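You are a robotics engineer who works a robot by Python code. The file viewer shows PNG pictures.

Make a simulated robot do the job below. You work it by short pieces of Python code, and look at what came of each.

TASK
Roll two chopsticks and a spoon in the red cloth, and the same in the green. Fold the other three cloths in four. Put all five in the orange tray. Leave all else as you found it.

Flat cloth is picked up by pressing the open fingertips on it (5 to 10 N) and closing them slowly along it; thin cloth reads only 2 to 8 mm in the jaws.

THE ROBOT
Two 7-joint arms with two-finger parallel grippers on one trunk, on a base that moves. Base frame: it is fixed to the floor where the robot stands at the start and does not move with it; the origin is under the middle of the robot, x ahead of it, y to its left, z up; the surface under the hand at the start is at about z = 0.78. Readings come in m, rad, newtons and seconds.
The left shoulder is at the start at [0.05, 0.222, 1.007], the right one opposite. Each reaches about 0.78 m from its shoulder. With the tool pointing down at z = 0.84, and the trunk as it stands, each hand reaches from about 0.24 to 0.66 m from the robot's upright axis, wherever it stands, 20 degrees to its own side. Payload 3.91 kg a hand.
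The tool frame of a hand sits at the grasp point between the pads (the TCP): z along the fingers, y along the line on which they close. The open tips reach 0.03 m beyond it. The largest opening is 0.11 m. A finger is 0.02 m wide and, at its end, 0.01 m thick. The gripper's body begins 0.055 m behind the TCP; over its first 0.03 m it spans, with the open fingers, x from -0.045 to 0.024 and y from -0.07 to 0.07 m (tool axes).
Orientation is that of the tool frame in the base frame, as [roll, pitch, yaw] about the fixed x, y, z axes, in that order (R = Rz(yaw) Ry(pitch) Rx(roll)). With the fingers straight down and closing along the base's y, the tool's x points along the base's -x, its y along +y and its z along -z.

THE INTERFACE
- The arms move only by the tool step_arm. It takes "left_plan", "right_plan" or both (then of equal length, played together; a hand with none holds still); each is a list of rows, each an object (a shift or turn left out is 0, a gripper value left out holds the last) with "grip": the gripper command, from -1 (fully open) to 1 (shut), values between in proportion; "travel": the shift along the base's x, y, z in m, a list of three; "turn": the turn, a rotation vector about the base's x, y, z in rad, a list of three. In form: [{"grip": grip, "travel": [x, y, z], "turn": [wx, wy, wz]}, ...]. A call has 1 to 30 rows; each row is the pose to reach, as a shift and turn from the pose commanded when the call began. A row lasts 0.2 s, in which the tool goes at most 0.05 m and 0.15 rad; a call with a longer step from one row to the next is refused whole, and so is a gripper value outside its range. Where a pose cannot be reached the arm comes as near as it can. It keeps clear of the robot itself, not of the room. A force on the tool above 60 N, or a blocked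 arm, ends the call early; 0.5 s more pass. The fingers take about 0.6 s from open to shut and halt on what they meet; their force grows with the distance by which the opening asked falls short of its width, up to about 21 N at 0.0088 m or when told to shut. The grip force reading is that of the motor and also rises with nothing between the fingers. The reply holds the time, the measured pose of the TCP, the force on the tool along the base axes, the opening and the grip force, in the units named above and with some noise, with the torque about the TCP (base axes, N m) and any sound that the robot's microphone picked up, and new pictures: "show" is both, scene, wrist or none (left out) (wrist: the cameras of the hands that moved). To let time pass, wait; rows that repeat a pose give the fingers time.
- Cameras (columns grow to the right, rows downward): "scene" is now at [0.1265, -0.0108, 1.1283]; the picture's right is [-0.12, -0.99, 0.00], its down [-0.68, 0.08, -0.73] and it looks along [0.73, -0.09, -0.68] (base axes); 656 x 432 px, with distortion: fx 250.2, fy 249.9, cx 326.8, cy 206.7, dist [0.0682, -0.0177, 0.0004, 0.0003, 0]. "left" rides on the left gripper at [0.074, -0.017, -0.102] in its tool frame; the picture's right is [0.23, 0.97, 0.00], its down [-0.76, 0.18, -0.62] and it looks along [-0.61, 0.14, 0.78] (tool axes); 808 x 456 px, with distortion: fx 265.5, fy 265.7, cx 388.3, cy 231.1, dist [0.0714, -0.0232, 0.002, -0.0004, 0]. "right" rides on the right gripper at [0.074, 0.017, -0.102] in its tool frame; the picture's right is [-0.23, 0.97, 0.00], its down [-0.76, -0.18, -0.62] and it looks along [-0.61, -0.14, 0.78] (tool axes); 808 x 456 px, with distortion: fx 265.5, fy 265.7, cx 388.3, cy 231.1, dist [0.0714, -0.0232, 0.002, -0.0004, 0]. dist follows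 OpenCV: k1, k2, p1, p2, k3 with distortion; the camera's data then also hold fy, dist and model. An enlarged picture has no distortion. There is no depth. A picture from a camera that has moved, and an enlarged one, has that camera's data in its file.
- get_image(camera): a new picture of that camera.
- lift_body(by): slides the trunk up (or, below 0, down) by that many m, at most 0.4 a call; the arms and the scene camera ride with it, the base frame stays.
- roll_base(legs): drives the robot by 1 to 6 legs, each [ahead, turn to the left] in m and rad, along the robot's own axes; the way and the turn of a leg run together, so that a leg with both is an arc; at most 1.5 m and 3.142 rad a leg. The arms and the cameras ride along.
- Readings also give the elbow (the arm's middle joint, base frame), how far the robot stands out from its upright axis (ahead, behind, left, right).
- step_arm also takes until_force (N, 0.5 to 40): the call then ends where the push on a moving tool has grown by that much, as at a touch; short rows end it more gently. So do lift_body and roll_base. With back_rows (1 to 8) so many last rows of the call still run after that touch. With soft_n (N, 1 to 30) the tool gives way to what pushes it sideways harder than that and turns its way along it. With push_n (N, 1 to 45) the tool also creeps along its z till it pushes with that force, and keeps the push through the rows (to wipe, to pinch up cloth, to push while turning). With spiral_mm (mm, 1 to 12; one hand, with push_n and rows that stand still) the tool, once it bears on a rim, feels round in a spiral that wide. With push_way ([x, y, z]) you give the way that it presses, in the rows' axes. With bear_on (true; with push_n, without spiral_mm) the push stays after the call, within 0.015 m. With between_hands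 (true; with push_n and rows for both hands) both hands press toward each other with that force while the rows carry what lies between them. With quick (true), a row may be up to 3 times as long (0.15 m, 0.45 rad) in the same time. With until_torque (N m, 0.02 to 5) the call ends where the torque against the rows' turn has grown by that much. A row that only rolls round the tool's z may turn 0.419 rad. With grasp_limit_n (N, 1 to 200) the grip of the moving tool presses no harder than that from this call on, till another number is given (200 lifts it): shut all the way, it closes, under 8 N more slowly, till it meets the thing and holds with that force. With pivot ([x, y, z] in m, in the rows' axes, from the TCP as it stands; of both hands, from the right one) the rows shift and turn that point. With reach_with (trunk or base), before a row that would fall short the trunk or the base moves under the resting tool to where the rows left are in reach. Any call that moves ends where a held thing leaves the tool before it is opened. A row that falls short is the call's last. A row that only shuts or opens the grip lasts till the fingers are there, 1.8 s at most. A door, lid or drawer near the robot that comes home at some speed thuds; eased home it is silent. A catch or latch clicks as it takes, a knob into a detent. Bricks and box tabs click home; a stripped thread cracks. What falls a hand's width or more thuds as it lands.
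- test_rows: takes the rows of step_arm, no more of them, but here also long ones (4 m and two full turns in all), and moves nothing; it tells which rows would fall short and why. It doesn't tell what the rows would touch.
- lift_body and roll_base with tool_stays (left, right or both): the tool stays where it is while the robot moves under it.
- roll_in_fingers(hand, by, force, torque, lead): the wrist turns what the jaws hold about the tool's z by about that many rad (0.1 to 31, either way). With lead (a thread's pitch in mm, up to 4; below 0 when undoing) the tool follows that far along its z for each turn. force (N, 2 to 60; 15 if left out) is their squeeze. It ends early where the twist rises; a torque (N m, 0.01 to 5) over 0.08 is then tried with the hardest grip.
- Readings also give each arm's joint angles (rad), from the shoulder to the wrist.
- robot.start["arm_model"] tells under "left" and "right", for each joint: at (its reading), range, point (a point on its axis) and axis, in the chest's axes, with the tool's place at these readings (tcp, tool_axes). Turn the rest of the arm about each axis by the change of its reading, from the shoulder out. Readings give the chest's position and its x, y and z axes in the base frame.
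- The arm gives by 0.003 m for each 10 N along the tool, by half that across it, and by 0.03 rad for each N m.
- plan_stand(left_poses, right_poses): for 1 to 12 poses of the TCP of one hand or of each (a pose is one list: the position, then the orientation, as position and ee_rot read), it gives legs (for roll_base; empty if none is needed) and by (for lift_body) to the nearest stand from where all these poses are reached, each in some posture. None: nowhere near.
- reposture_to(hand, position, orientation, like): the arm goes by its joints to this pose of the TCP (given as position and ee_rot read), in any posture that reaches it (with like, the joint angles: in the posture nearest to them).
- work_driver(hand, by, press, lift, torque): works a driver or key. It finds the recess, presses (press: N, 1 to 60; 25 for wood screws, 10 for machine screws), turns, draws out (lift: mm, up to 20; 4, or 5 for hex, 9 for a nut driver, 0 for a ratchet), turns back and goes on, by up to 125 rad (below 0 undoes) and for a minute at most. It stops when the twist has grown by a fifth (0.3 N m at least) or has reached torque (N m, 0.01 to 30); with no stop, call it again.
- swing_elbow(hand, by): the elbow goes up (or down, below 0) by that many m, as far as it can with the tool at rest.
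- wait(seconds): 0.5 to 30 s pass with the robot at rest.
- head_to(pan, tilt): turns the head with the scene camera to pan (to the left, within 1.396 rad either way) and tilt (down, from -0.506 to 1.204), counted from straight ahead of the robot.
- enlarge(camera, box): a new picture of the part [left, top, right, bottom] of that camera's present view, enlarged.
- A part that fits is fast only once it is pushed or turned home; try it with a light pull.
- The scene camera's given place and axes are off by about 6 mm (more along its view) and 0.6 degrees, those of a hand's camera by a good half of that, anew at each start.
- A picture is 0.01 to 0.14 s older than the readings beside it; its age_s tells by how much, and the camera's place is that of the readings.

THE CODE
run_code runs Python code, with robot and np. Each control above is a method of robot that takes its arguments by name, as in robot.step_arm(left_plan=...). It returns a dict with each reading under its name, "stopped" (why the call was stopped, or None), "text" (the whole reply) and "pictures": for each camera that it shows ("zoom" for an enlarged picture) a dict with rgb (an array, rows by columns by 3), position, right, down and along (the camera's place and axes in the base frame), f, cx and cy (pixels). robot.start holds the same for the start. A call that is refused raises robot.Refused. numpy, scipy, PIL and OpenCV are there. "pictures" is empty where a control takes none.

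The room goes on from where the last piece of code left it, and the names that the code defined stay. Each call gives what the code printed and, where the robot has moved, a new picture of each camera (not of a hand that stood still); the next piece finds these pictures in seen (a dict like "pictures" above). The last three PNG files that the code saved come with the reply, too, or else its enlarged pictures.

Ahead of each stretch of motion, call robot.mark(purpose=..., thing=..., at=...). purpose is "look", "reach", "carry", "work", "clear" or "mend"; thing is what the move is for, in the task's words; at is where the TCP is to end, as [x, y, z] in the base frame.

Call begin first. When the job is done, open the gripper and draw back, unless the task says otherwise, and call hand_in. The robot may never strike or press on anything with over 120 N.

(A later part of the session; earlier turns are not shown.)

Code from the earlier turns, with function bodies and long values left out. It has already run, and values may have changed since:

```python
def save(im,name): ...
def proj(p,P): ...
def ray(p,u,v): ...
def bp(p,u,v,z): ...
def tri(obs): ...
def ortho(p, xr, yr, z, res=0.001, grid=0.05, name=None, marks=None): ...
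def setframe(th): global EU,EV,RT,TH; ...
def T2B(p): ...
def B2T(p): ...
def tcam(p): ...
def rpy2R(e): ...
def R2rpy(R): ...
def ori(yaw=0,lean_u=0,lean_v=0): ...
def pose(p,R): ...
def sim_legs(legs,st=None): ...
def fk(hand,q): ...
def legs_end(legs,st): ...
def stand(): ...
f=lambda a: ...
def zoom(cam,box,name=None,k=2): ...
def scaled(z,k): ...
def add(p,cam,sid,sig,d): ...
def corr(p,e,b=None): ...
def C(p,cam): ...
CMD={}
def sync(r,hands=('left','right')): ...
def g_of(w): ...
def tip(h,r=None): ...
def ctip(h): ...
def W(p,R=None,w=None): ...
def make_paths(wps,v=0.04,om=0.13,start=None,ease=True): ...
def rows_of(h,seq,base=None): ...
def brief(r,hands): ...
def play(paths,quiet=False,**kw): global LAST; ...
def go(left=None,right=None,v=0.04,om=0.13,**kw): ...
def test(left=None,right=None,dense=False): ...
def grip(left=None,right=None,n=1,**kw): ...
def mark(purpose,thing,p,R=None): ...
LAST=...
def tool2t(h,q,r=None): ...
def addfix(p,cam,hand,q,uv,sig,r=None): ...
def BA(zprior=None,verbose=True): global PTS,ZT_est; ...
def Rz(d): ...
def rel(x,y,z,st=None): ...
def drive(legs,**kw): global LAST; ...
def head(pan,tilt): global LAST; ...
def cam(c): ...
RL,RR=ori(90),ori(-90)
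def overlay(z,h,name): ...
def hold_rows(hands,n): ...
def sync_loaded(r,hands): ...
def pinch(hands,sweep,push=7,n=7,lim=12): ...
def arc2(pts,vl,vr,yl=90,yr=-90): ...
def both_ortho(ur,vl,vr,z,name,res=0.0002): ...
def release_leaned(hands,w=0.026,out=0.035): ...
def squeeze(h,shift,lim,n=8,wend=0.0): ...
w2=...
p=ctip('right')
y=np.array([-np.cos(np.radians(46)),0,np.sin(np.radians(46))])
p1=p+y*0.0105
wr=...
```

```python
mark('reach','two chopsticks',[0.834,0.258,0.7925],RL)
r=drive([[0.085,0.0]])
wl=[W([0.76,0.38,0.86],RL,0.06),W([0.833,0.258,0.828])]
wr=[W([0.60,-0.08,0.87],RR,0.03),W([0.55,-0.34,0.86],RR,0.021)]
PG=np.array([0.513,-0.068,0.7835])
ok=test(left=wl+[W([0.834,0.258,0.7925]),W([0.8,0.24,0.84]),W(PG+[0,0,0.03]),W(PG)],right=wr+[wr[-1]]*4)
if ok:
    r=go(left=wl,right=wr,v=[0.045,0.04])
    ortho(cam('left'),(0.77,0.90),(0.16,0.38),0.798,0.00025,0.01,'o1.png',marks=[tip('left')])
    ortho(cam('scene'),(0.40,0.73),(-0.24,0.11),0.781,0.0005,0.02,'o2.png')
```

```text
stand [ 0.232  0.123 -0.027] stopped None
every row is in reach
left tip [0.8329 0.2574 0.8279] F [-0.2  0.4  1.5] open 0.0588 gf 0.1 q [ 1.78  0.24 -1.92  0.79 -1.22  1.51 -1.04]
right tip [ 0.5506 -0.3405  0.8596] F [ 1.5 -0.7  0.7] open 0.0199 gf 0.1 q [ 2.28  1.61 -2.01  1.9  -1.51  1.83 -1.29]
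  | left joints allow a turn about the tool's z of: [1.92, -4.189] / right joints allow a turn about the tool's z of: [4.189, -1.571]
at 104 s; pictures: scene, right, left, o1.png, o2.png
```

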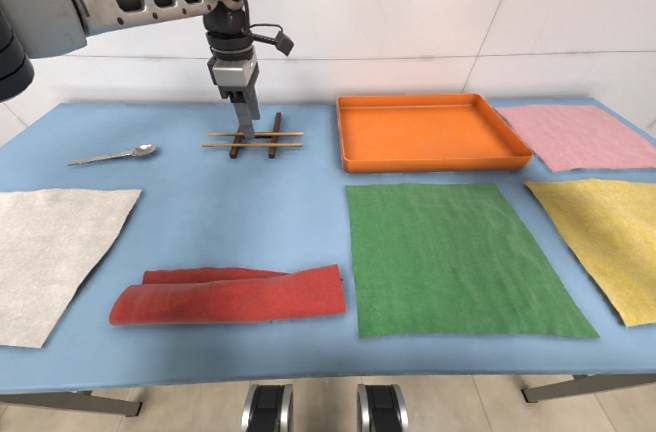

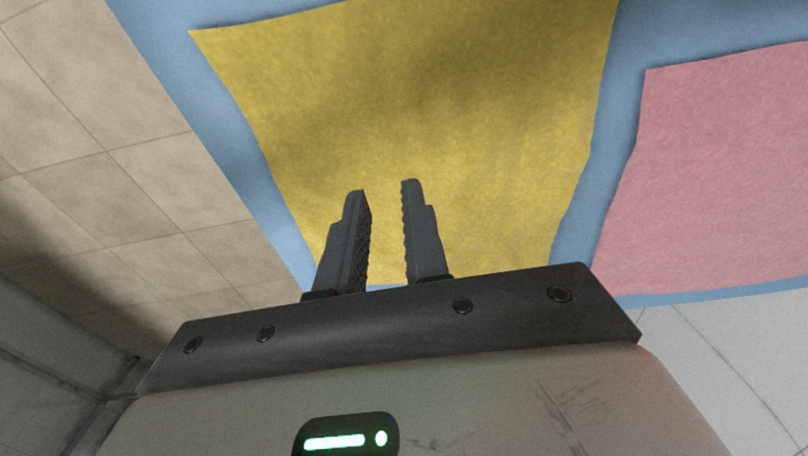

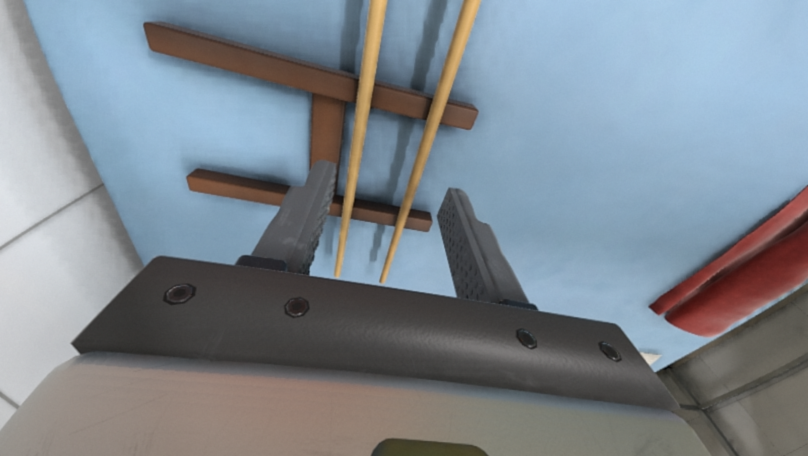

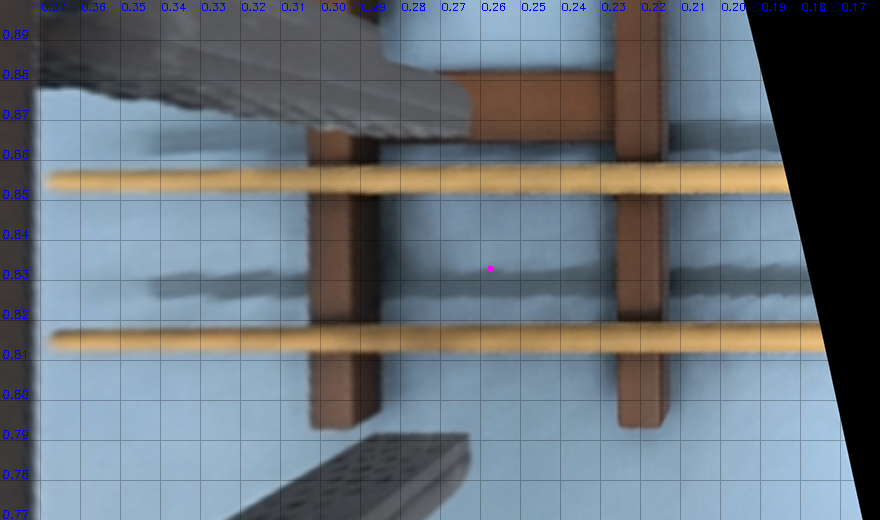

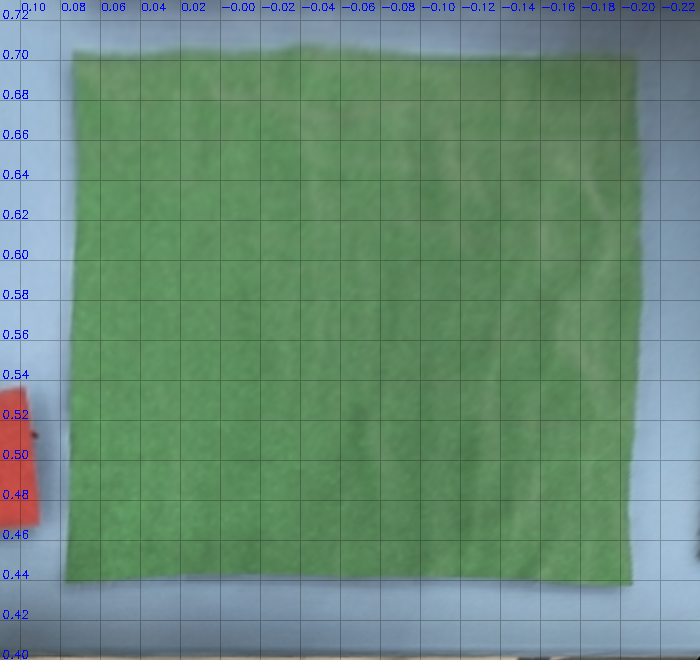

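```python
GP=np.array([0.835,0.258,0.7925])
r=go(left=[W(GP)],v=0.02,quiet=True)
mark('work','two chopsticks',GP,RL)
r=grip(left=0.0,grasp_limit_n=10)
PG=np.array([0.512,-0.0707,0.7828])
if 0.012<r['left_opening']<0.016:
    mark('carry','two chopsticks',PG,RL)
    r=go(left=[W(GP+[-0.003,0,0.025]),W([0.78,0.21,0.845]),W([0.55,-0.04,0.835]),W(PG+[0.002,0,0.015]),W(PG)],v=[0.015,0.03,0.045,0.025,0.01])
    ortho(cam('scene'),(0.40,0.60),(-0.24,0.11),0.787,0.0004,0.01,'o2.png')
```

```text
left tip [0.8351 0.258  0.7924] F [ 0.2 -0.6  0.4] open 0.0137 gf 10.8 q [ 1.72  0.24 -1.93  0.8  -1.25  1.44 -1.03]
  | left joints allow a turn about the tool's z of: [1.92, -4.189]
left tip [ 0.5123 -0.071   0.7829] F [-0.4  0.2  0.8] open 0.0137 gf 10.3 q [ 1.91 -0.4  -1.84  1.41 -1.18  1.24  0.16]
  | left joints allow a turn about the tool's z of: [3.142, -2.793]
at 115 s; pictures: scene, left, o2.png
```

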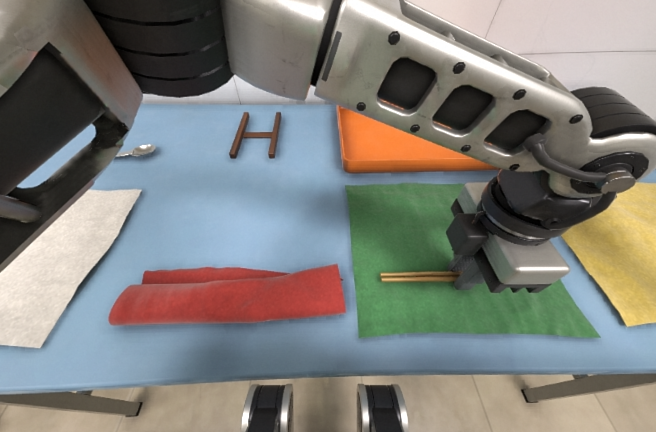

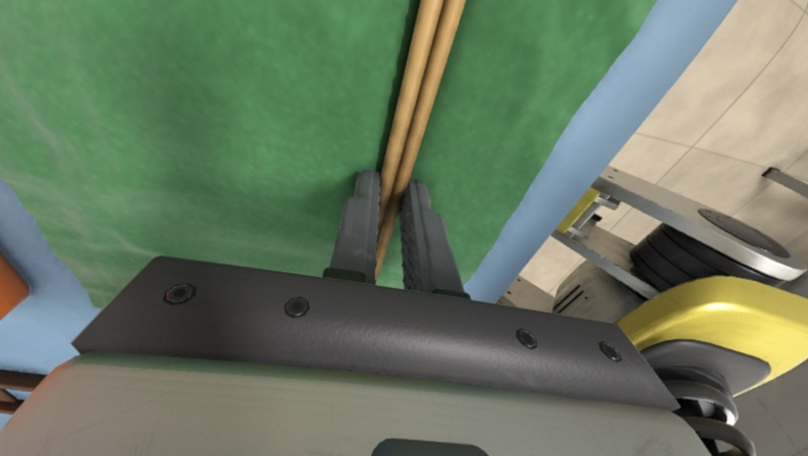

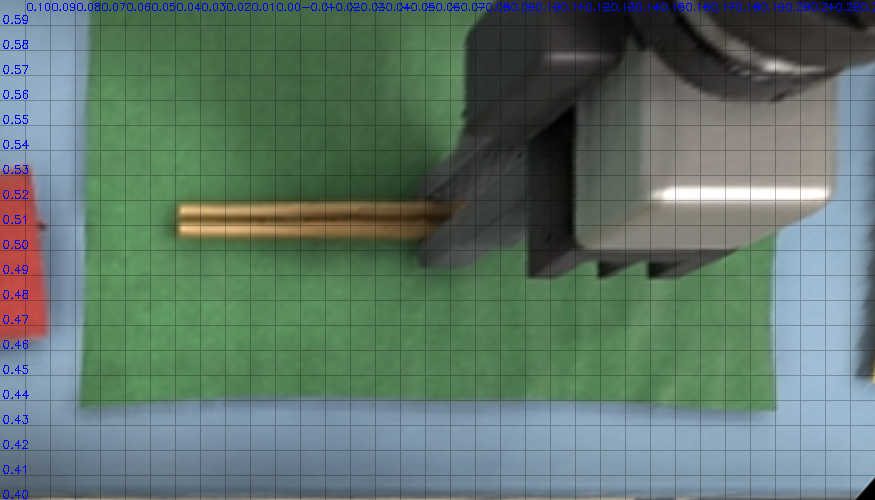

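```python
nk=(PTS['s1nf']+PTS['s1nn'])/2; he=(PTS['s1hf']+PTS['s1hn'])/2
dS=(he-nk)/np.linalg.norm(he-nk); aS=-np.degrees(np.arctan2(dS[0],dS[1])); GS=nk+0.03*dS; print(aS,GS)
Rs=ori(90+aS)
wl=[W(PG+[0,0,0.022]),W([0.57,0.02,0.85]),W([0.76,0.48,0.845],Rs,0.036),W([GS[0],GS[1]-0.002,0.812])]
if test(left=wl+[W([GS[0],GS[1],0.781])]):
    mark('clear','two chopsticks',PG+[0,0,0.022],RL)
    r=grip(left=0.021,quiet=True)
    r=go(left=wl[:1],v=0.02,quiet=True)
    mark('reach','spoon',[GS[0],GS[1],0.781],Rs)
    r=go(left=wl[1:],v=[0.04,0.047,0.03])
    ortho(cam('left'),(0.74,0.86),(0.44,0.64),0.786,0.00025,0.01,'o1.png',marks=[PTS[k] for k in ('s1nf','s1nn','s1hf','s1hn')]+[GS])
```

```text
13.591398930633602 [0.79608139 0.53367364 0.78615168]
every row is in reach
left tip [0.7958 0.5319 0.8122] F [-0.4  0.2  0.8] open 0.0347 gf 0.0 q [ 1.81  0.8  -1.98  0.91 -1.29  1.48 -1.25]
  | left joints allow a turn about the tool's z of: [1.745, -4.363]
at 123 s; pictures: scene, left, o1.png
```

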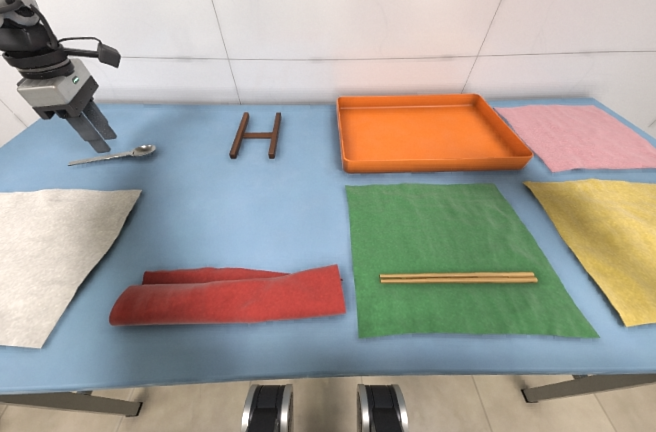

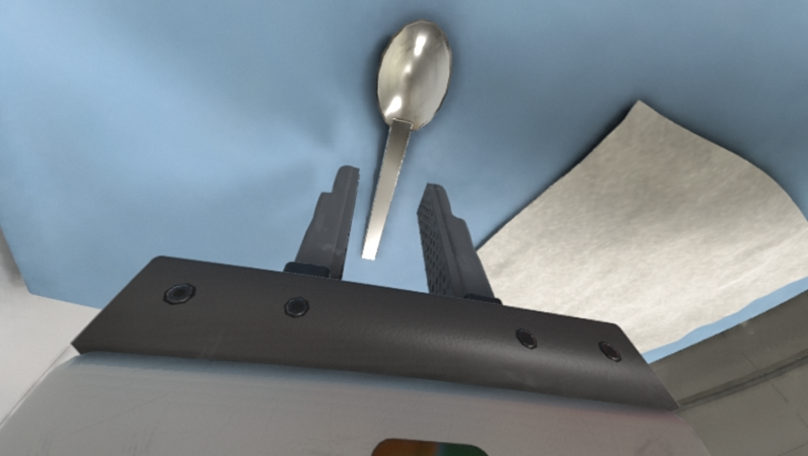

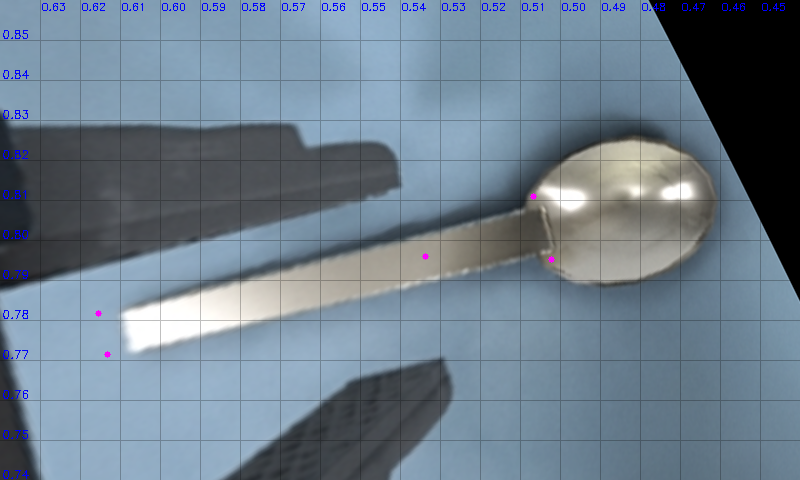

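```python
GS2=np.array([0.7958,0.533,0.7812])
r=go(left=[W(GS2+[0,0,0.008]),W(GS2)],v=[0.02,0.008])
mark('work','spoon',GS2,Rs)
r=grip(left=0.0,grasp_limit_n=12)
PS=np.array([0.512,-0.069,0.7905])
if 0.009<r['left_opening']<0.016:
    mark('carry','spoon',PS,RL)
    r=go(left=[W(GS2+[-0.002,-0.003,0.03]),W([0.73,0.42,0.85]),W([0.54,-0.02,0.84],RL),W(PS+[0,0,0.012])],v=[0.015,0.035,0.045,0.025])
    pr=cam('left')
    a=ortho(pr,(0.475,0.55),(-0.19,0.03),0.786,0.0002,0.01); b=ortho(pr,(0.475,0.55),(-0.19,0.03),0.81,0.0002,0.01); save(np.vstack([a,b]),'o1.png')
```

```text
left tip [0.7959 0.5326 0.7811] F [0.8 0.8 0.6] open 0.0347 gf 0.1 q [ 1.76  0.8  -2.02  0.91 -1.27  1.41 -1.25]
  | left joints allow a turn about the tool's z of: [1.745, -4.363]
left tip [0.796  0.5328 0.781 ] F [1.  0.7 0.5] open 0.0115 gf 9.7 q [ 1.76  0.8  -2.02  0.91 -1.27  1.41 -1.25]
  | left joints allow a turn about the tool's z of: [1.745, -4.363]
left tip [ 0.5117 -0.0693  0.8021] F [ 0.9 -0.5  0.7] open 0.0115 gf 9.7 q [ 1.93 -0.38 -1.8   1.41 -1.16  1.28  0.15]
  | left joints allow a turn about the tool's z of: [3.142, -0.698]
at 131 s; pictures: scene, left, o1.png
```

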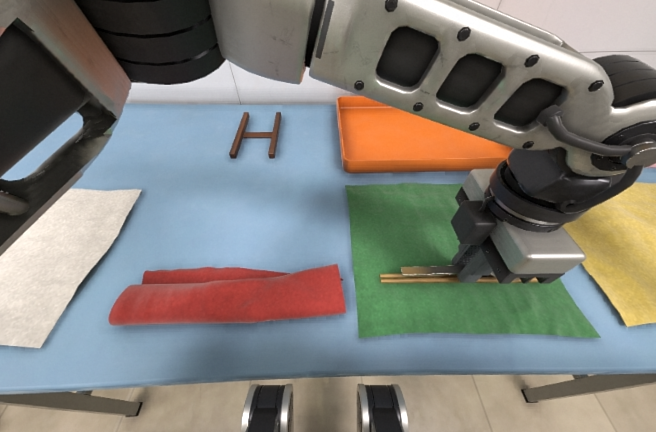

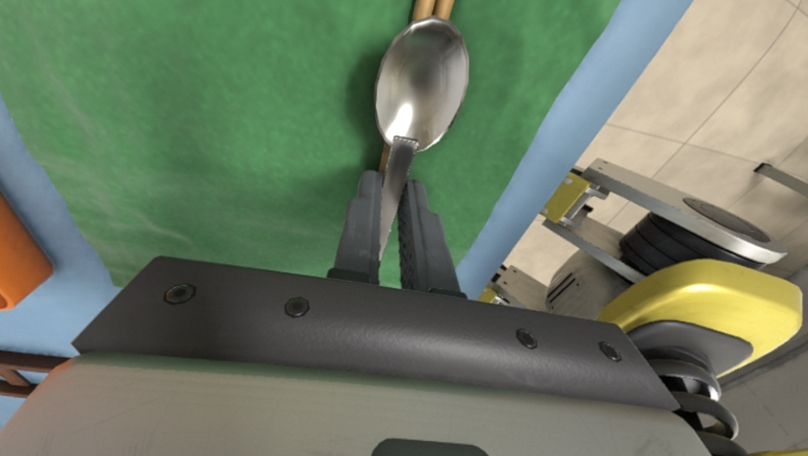

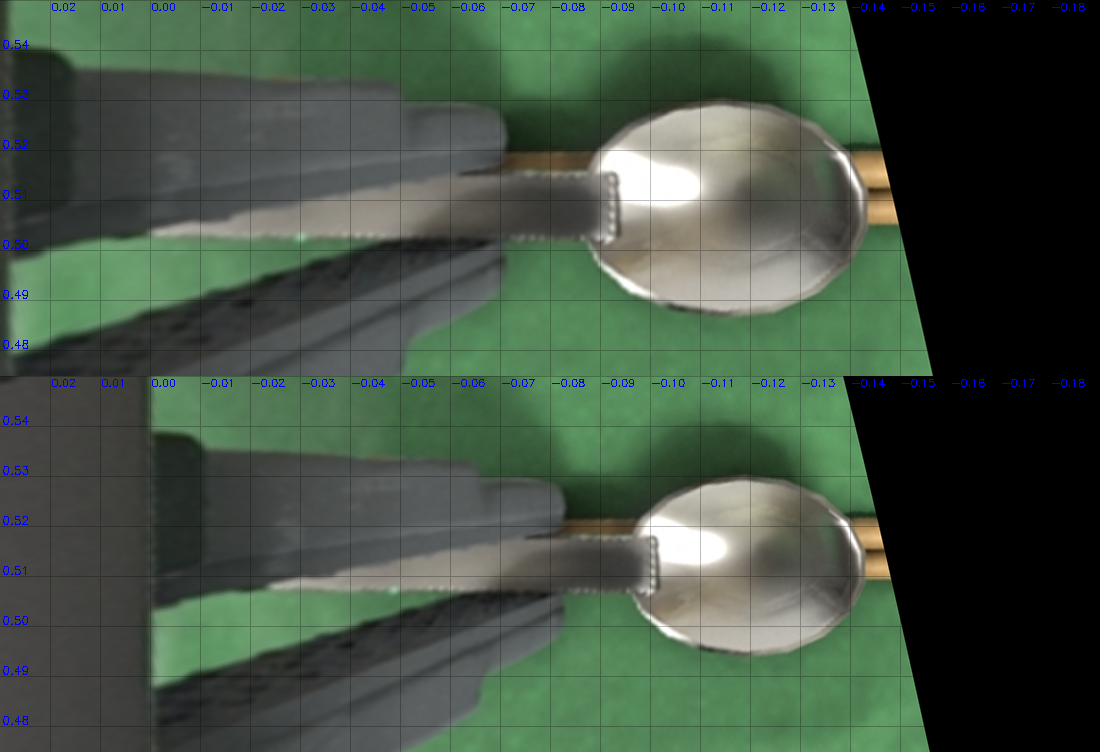

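```python
r=go(left=[W([0.5122,-0.069,0.7903])],v=0.008,quiet=True)
mark('clear','spoon',PS+[0,0,0.025],RL)
r=grip(left=0.021,quiet=True)
st=stand(); legs=[[-0.08,-0.19]]; s2=legs_end(legs,st); print(s2)
def pre(p,s2):
    """where a point must be now, to ride along to p when the base goes to stand s2"""
    d=np.array(p[:2])-s2[:2]; h=s2[2]; return rel(d[0]*np.cos(h)+d[1]*np.sin(h),-d[0]*np.sin(h)+d[1]*np.cos(h),p[2])
dh=np.degrees(st[2]-s2[2])
wl=[W(PS+[0,0.002,0.025]),W(pre([0.455,0.048,0.845],s2),Rz(dh)@ori(90,2.5))]
wr=[W(ctip('right')+[0,0.01,0]),W(pre([0.455,-0.182,0.845],s2),Rz(dh)@ori(-90,2.5))]
if test(left=wl,right=wr):
    r=go(left=wl,right=wr,v=[0.015,0.04],quiet=True)
    mark('reach','near edge of the green cloth',[0.448,-0.182,0.781],RR)
    r=drive(legs)
    wl=[W([0.448,0.048,0.795],ori(90,2.5))];wr=[W([0.446,-0.180,0.795],ori(-90,2.5))]
    if test(left=wl,right=wr):
        r=go(left=wl,right=wr,v=0.02)
        both_ortho((0.41,0.54),(-0.04,0.10),(-0.23,-0.09),0.781,'o1.png')
```

```text
[ 0.15281274  0.13312258 -0.217     ]
every row is in reach
stand [ 0.151  0.13  -0.214] stopped None
every row is in reach
left tip [0.4476 0.0475 0.7949] F [-0.2 -0.4  2.5] open 0.0213 gf 0.0 q [ 2.02  0.14 -1.92  2.01 -1.31  1.16  0.39]
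right tip [ 0.4456 -0.1803  0.7947] F [4.1 0.3 1.5] open 0.0199 gf 0.0 q [ 2.1   1.08 -2.14  2.22 -1.47  1.32 -0.73]
  | left joints allow a turn about the tool's z of: [3.316, -3.142] / right joints allow a turn about the tool's z of: [3.665, -2.269]
at 138 s; pictures: scene, right, left, o1.png
```

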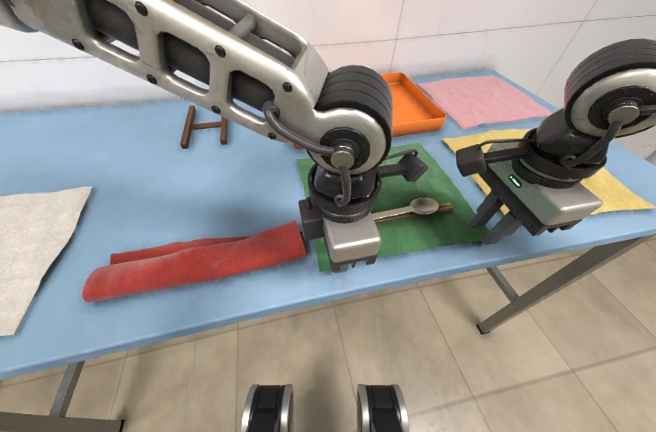

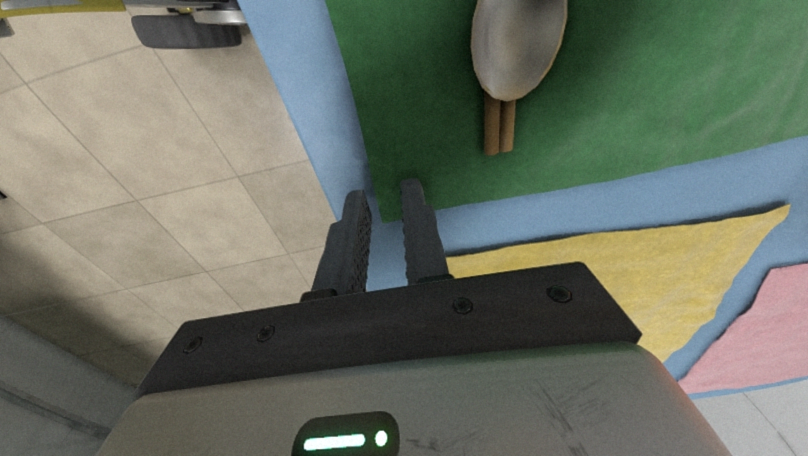

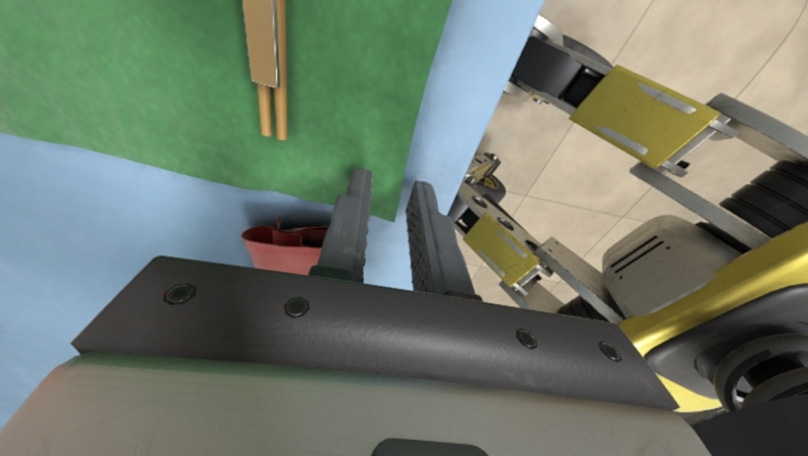

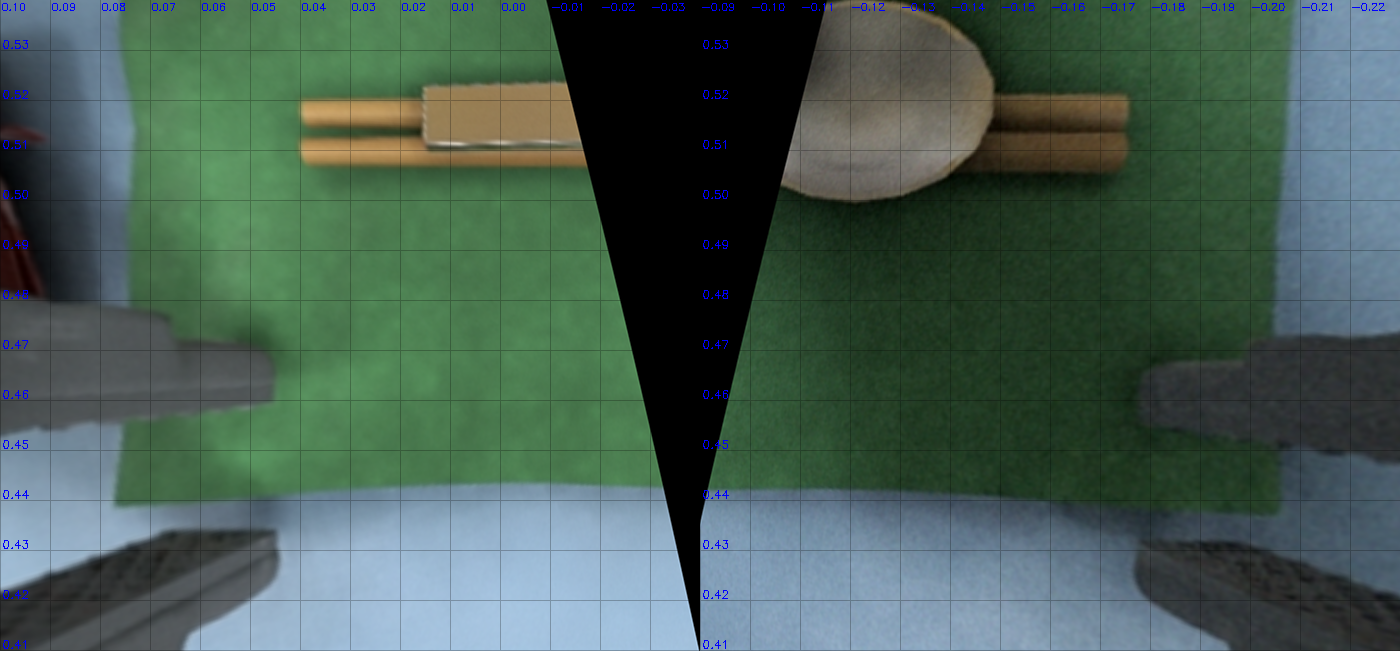

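```python
z_=zoom('left',[230,195,350,285],'z3.png',1.2)
def scoop(pl,pr,sweep,thing,push=6):
    hands=[h for h,p in (('left',pl),('right',pr)) if p is not None]
    r=go(left=[W(pl)] if pl is not None else None,right=[W(pr)] if pr is not None else None,v=0.01,quiet=True)
    mark('work',thing,pr if pr is not None else pl,CMD[hands[-1]][1])
    r=play(hold_rows(hands,3),push_n=push); sync_loaded(r,hands)
    return pinch(hands,{h:sweep for h in hands},push=push,n=max(4,int(LAST[hands[0]+'_opening']/0.004)))
r=scoop([0.4485,0.048,0.7812],[0.446,-0.180,0.7812],[1,0,0],'near edge of the green cloth')
zl=zoom('left',[290,60,490,250],'z1.png',1.0); zr=zoom('right',[290,60,490,250],'z2.png',1.0)
```

```text
left tip [0.4481 0.0477 0.7807] F [1.8 0.3 7.1] open 0.0213 gf 0.1 q [ 1.99  0.13 -1.95  2.01 -1.34  1.13  0.4 ]
right tip [ 0.4454 -0.1803  0.7809] F [ 3.2 -0.8  6.8] open 0.0199 gf 0.1 q [ 2.06  1.08 -2.16  2.22 -1.51  1.29 -0.72]
  | left joints allow a turn about the tool's z of: [3.316, -3.142] / right joints allow a turn about the tool's z of: [3.665, -2.269]
left tip [0.4572 0.0472 0.7808] F [-0.  -1.6  6.4] open 0.0022 gf 12.6 q [ 1.98  0.14 -1.96  1.99 -1.35  1.14  0.38]
right tip [ 0.4547 -0.1793  0.7826] F [1.5 1.8 7.1] open 0.002 gf 10.8 q [ 2.05  1.06 -2.15  2.19 -1.5   1.28 -0.74]
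  | left joints allow a turn about the tool's z of: [3.316, -3.142] / right joints allow a turn about the tool's z of: [3.665, -2.269]
at 142 s; pictures: scene, right, left, z3.png, z1.png, z2.png
```

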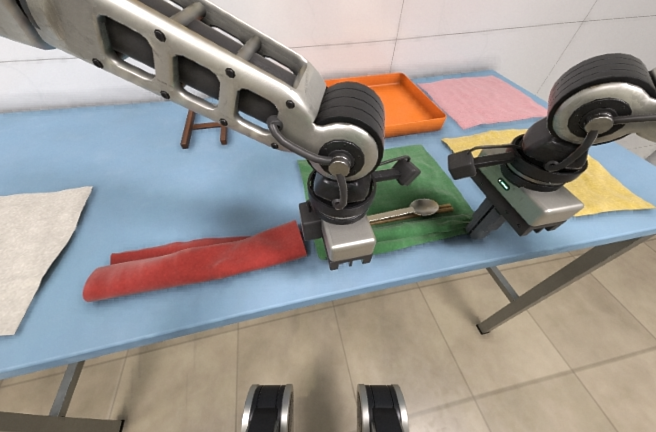

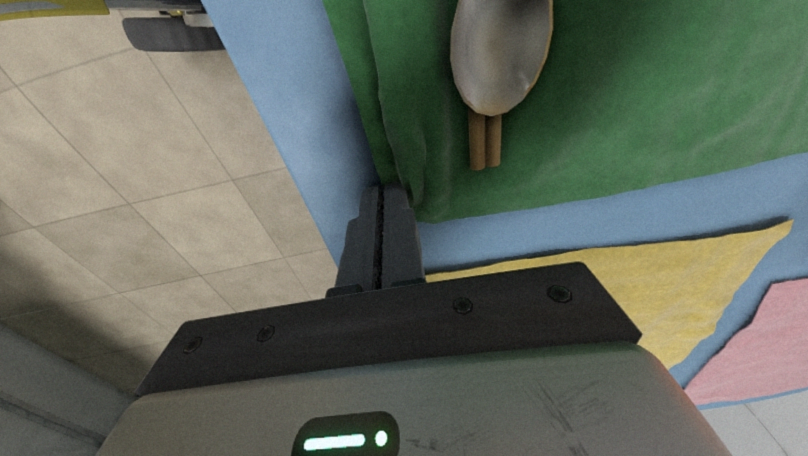

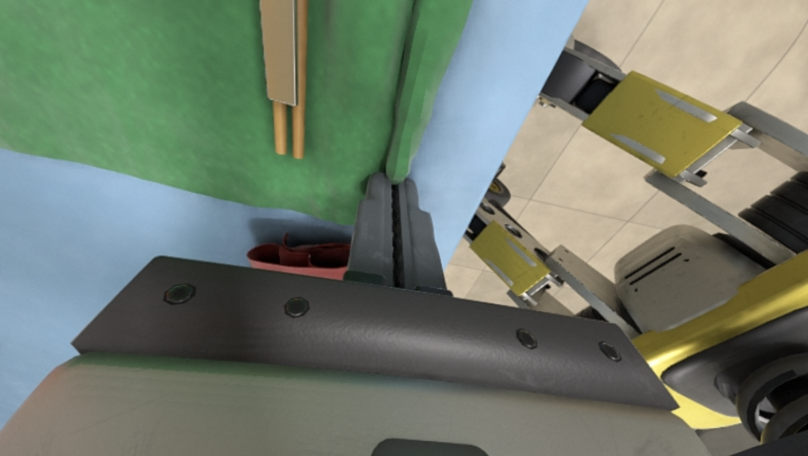

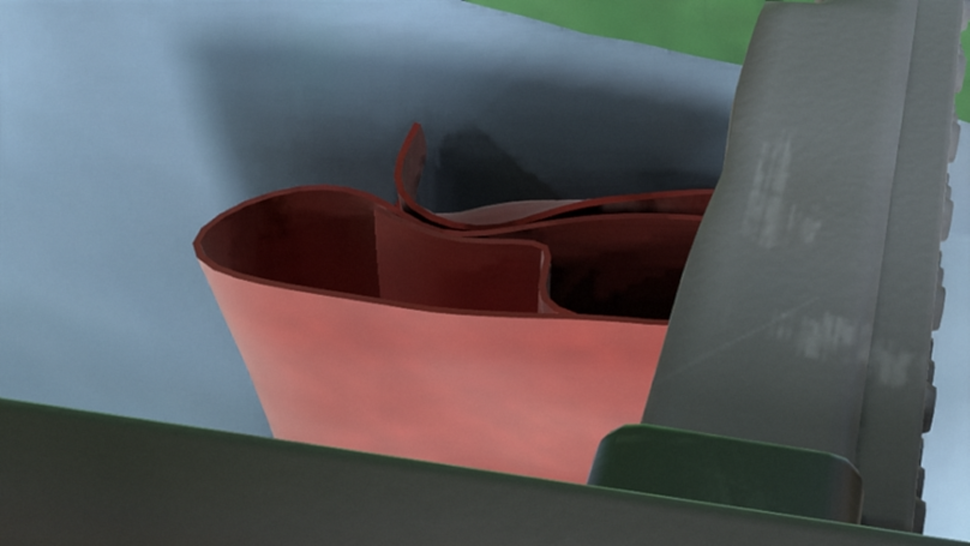

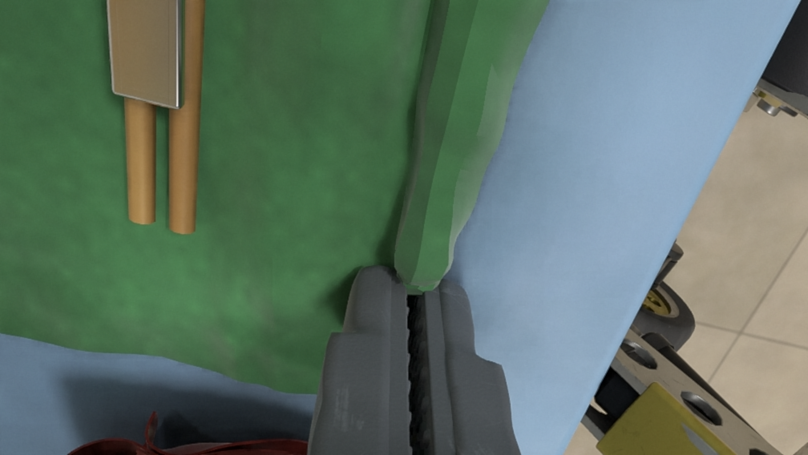

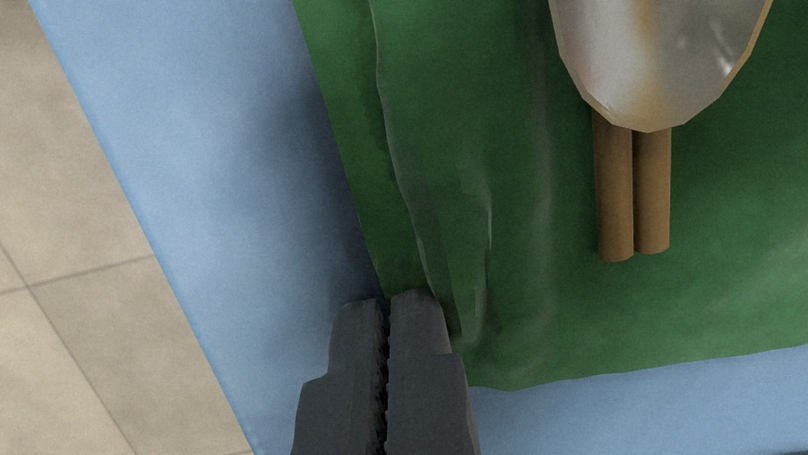

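```python
zr=zoom('right',[340,140,450,230],'z2.png',1.2)
ze=zoom('scene',[420,190,510,255],'z3.png',1.4)
ortho(cam('right'),(0.43,0.54),(-0.23,-0.09),0.783,0.00015,0.01,'o1.png')
```

```text
at 142 s; pictures: z2.png, z3.png, o1.png
```

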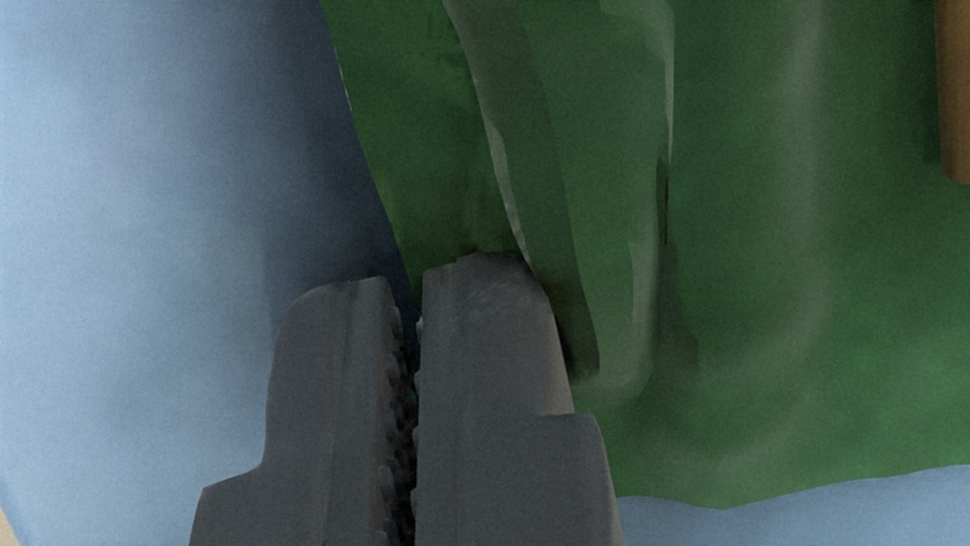

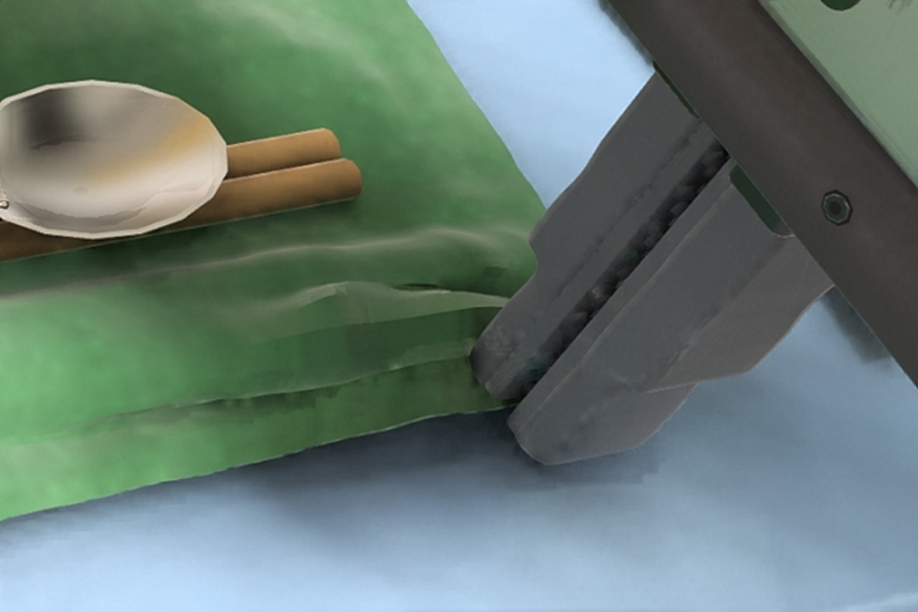

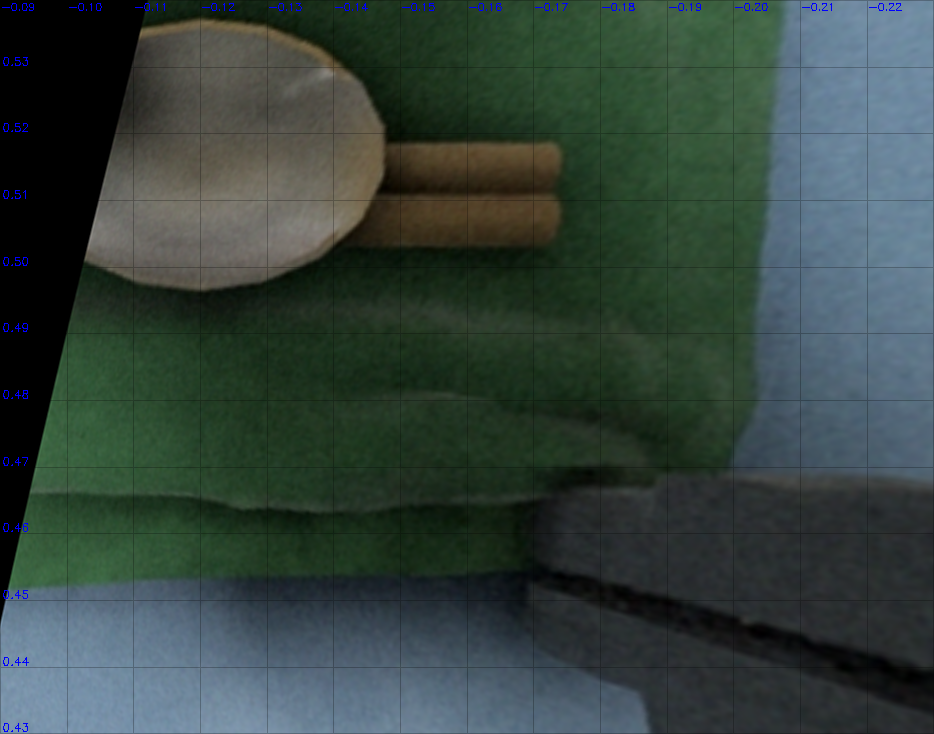

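```python
mark('mend','near edge of the green cloth',[0.466,-0.180,0.781],RR)
p=ctip('right')
r=go(right=[W([p[0],p[1],0.792]),W([0.464,-0.180,0.795],RR,0.028)],v=[0.008,0.004])
ortho(cam('right'),(0.42,0.54),(-0.23,-0.09),0.782,0.00015,0.01,'o1.png')
ze=zoom('scene',[420,190,510,255],'z3.png',1.2)
```

```text
right tip [ 0.4636 -0.1808  0.7947] F [2.1 0.2 0.2] open 0.0283 gf 0.1 q [ 2.06  1.   -2.12  2.1  -1.41  1.34 -0.77]
  | right joints allow a turn about the tool's z of: [3.84, -2.094]
at 144 s; pictures: scene, right, o1.png, z3.png
```

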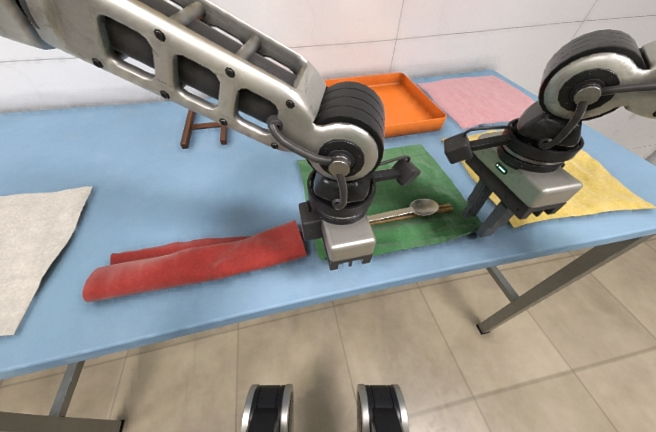

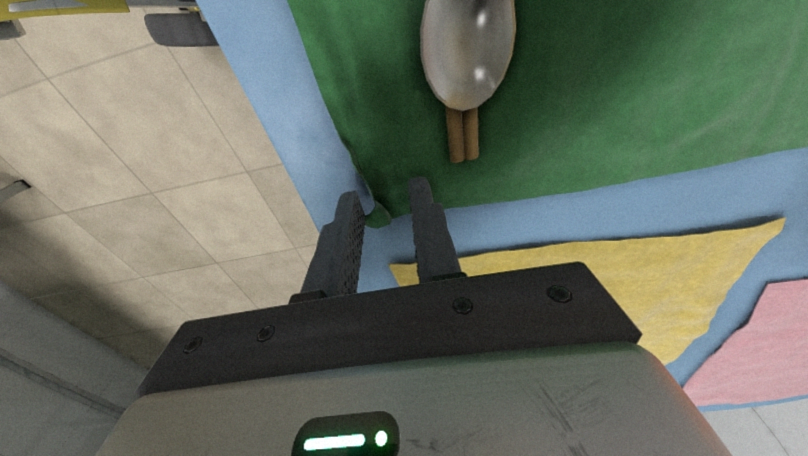

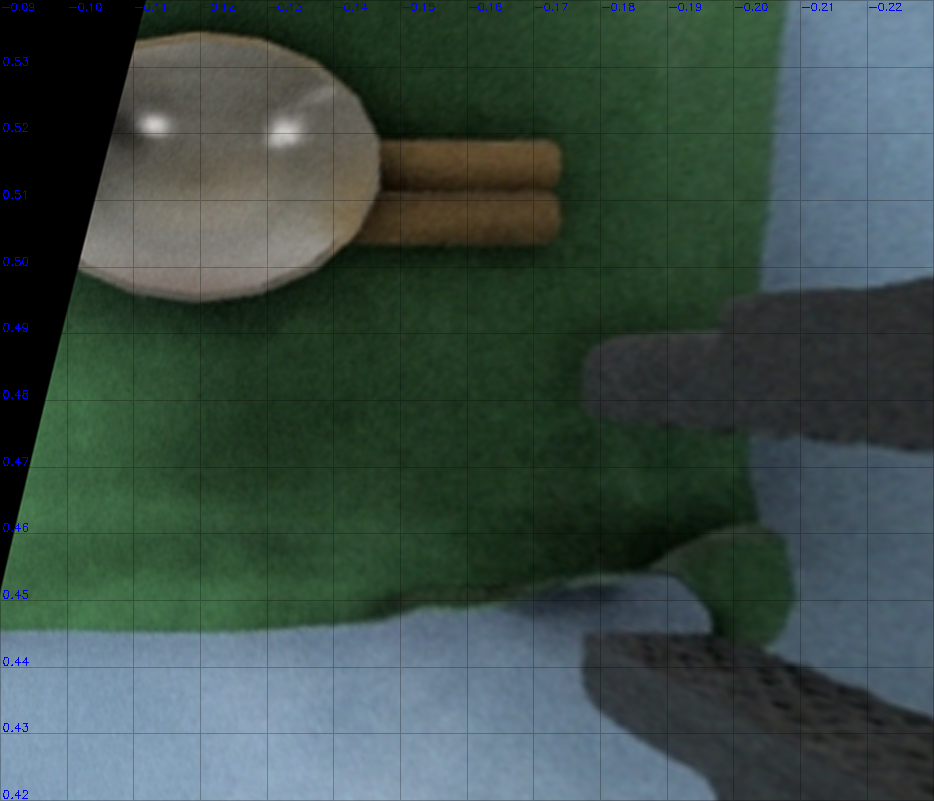

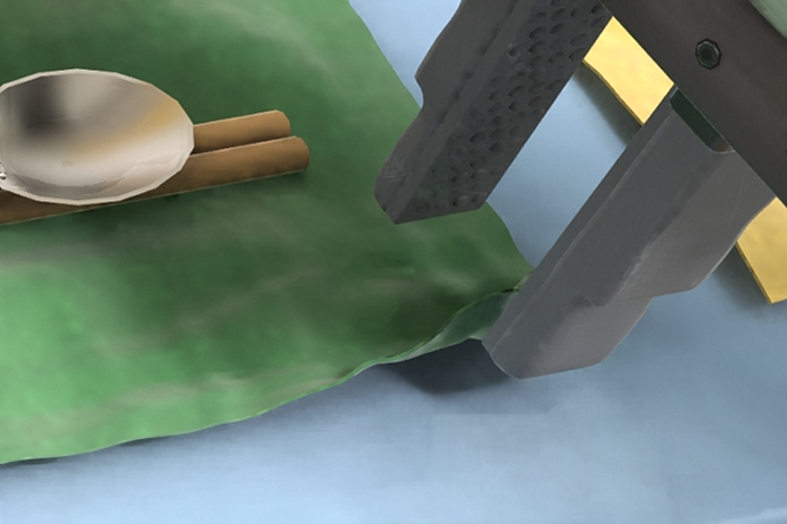

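```python
r=go(right=[W([0.4575,-0.180,0.793]),W([0.457,-0.180,0.7822])],v=0.008,quiet=True)
r=play({'right':[(CMD['right'][0],CMD['right'][1],g_of(w)) for w in (0.022,0.016,0.012,0,0)]},grasp_limit_n=12)
zr=zoom('right',[320,100,470,230],'z2.png',1.2)
ze=zoom('scene',[420,190,510,255],'z3.png',1.2)
```

```text
right tip [ 0.4574 -0.1799  0.7833] F [1.8 2.4 5.9] open 0.002 gf 12.4 q [ 2.03  1.02 -2.12  2.13 -1.44  1.32 -0.76]
  | right joints allow a turn about the tool's z of: [3.84, -2.269]
at 148 s; pictures: scene, right, z2.png, z3.png
```

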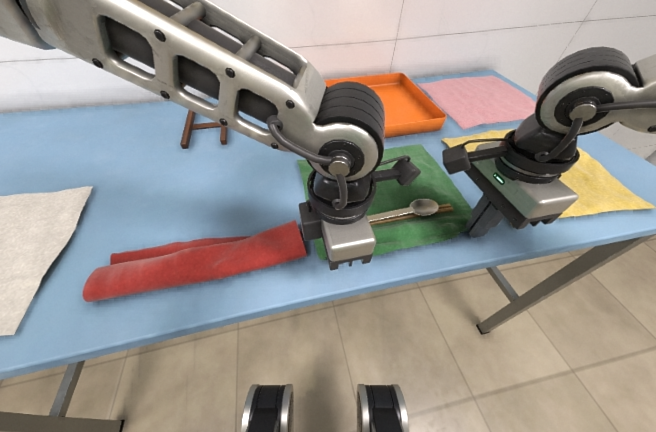

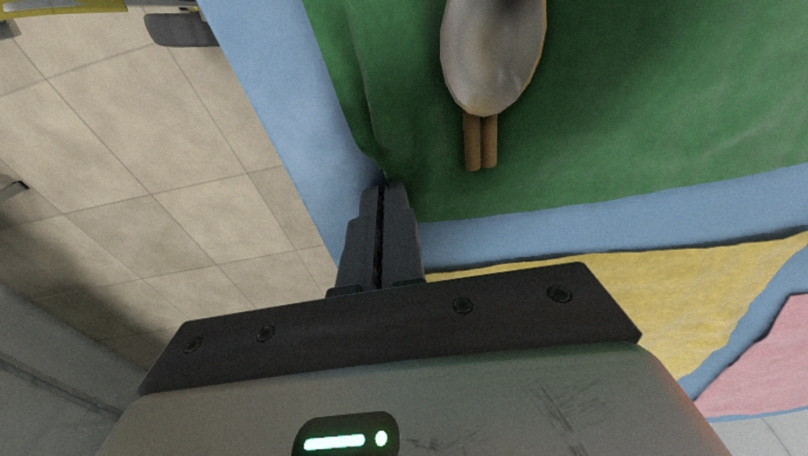

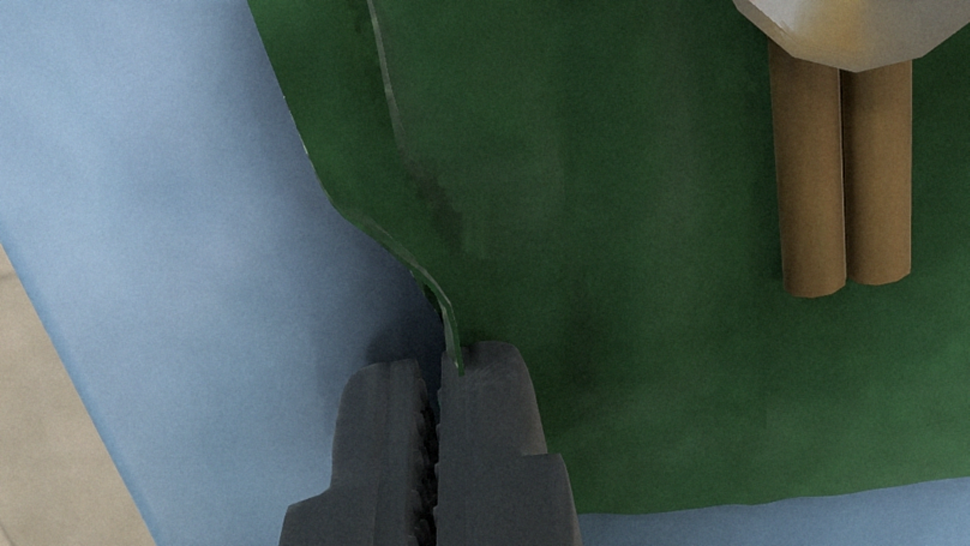

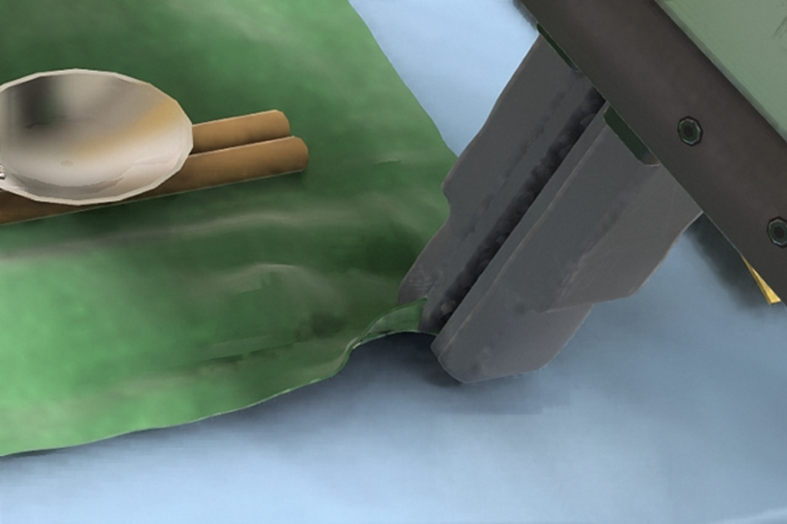

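```python
r=go(right=[W([0.459,-0.180,0.793])],v=0.006)
zr=zoom('right',[320,100,470,250],'z2.png',1.2)
ze=zoom('scene',[420,190,510,255],'z3.png',1.2)
```

```text
right tip [ 0.4594 -0.1808  0.7924] F [2.7 1.6 1.1] open 0.002 gf 12.2 q [ 2.05  1.02 -2.11  2.12 -1.42  1.35 -0.77]
  | right joints allow a turn about the tool's z of: [3.84, -2.094]
at 149 s; pictures: scene, right, z2.png, z3.png
```

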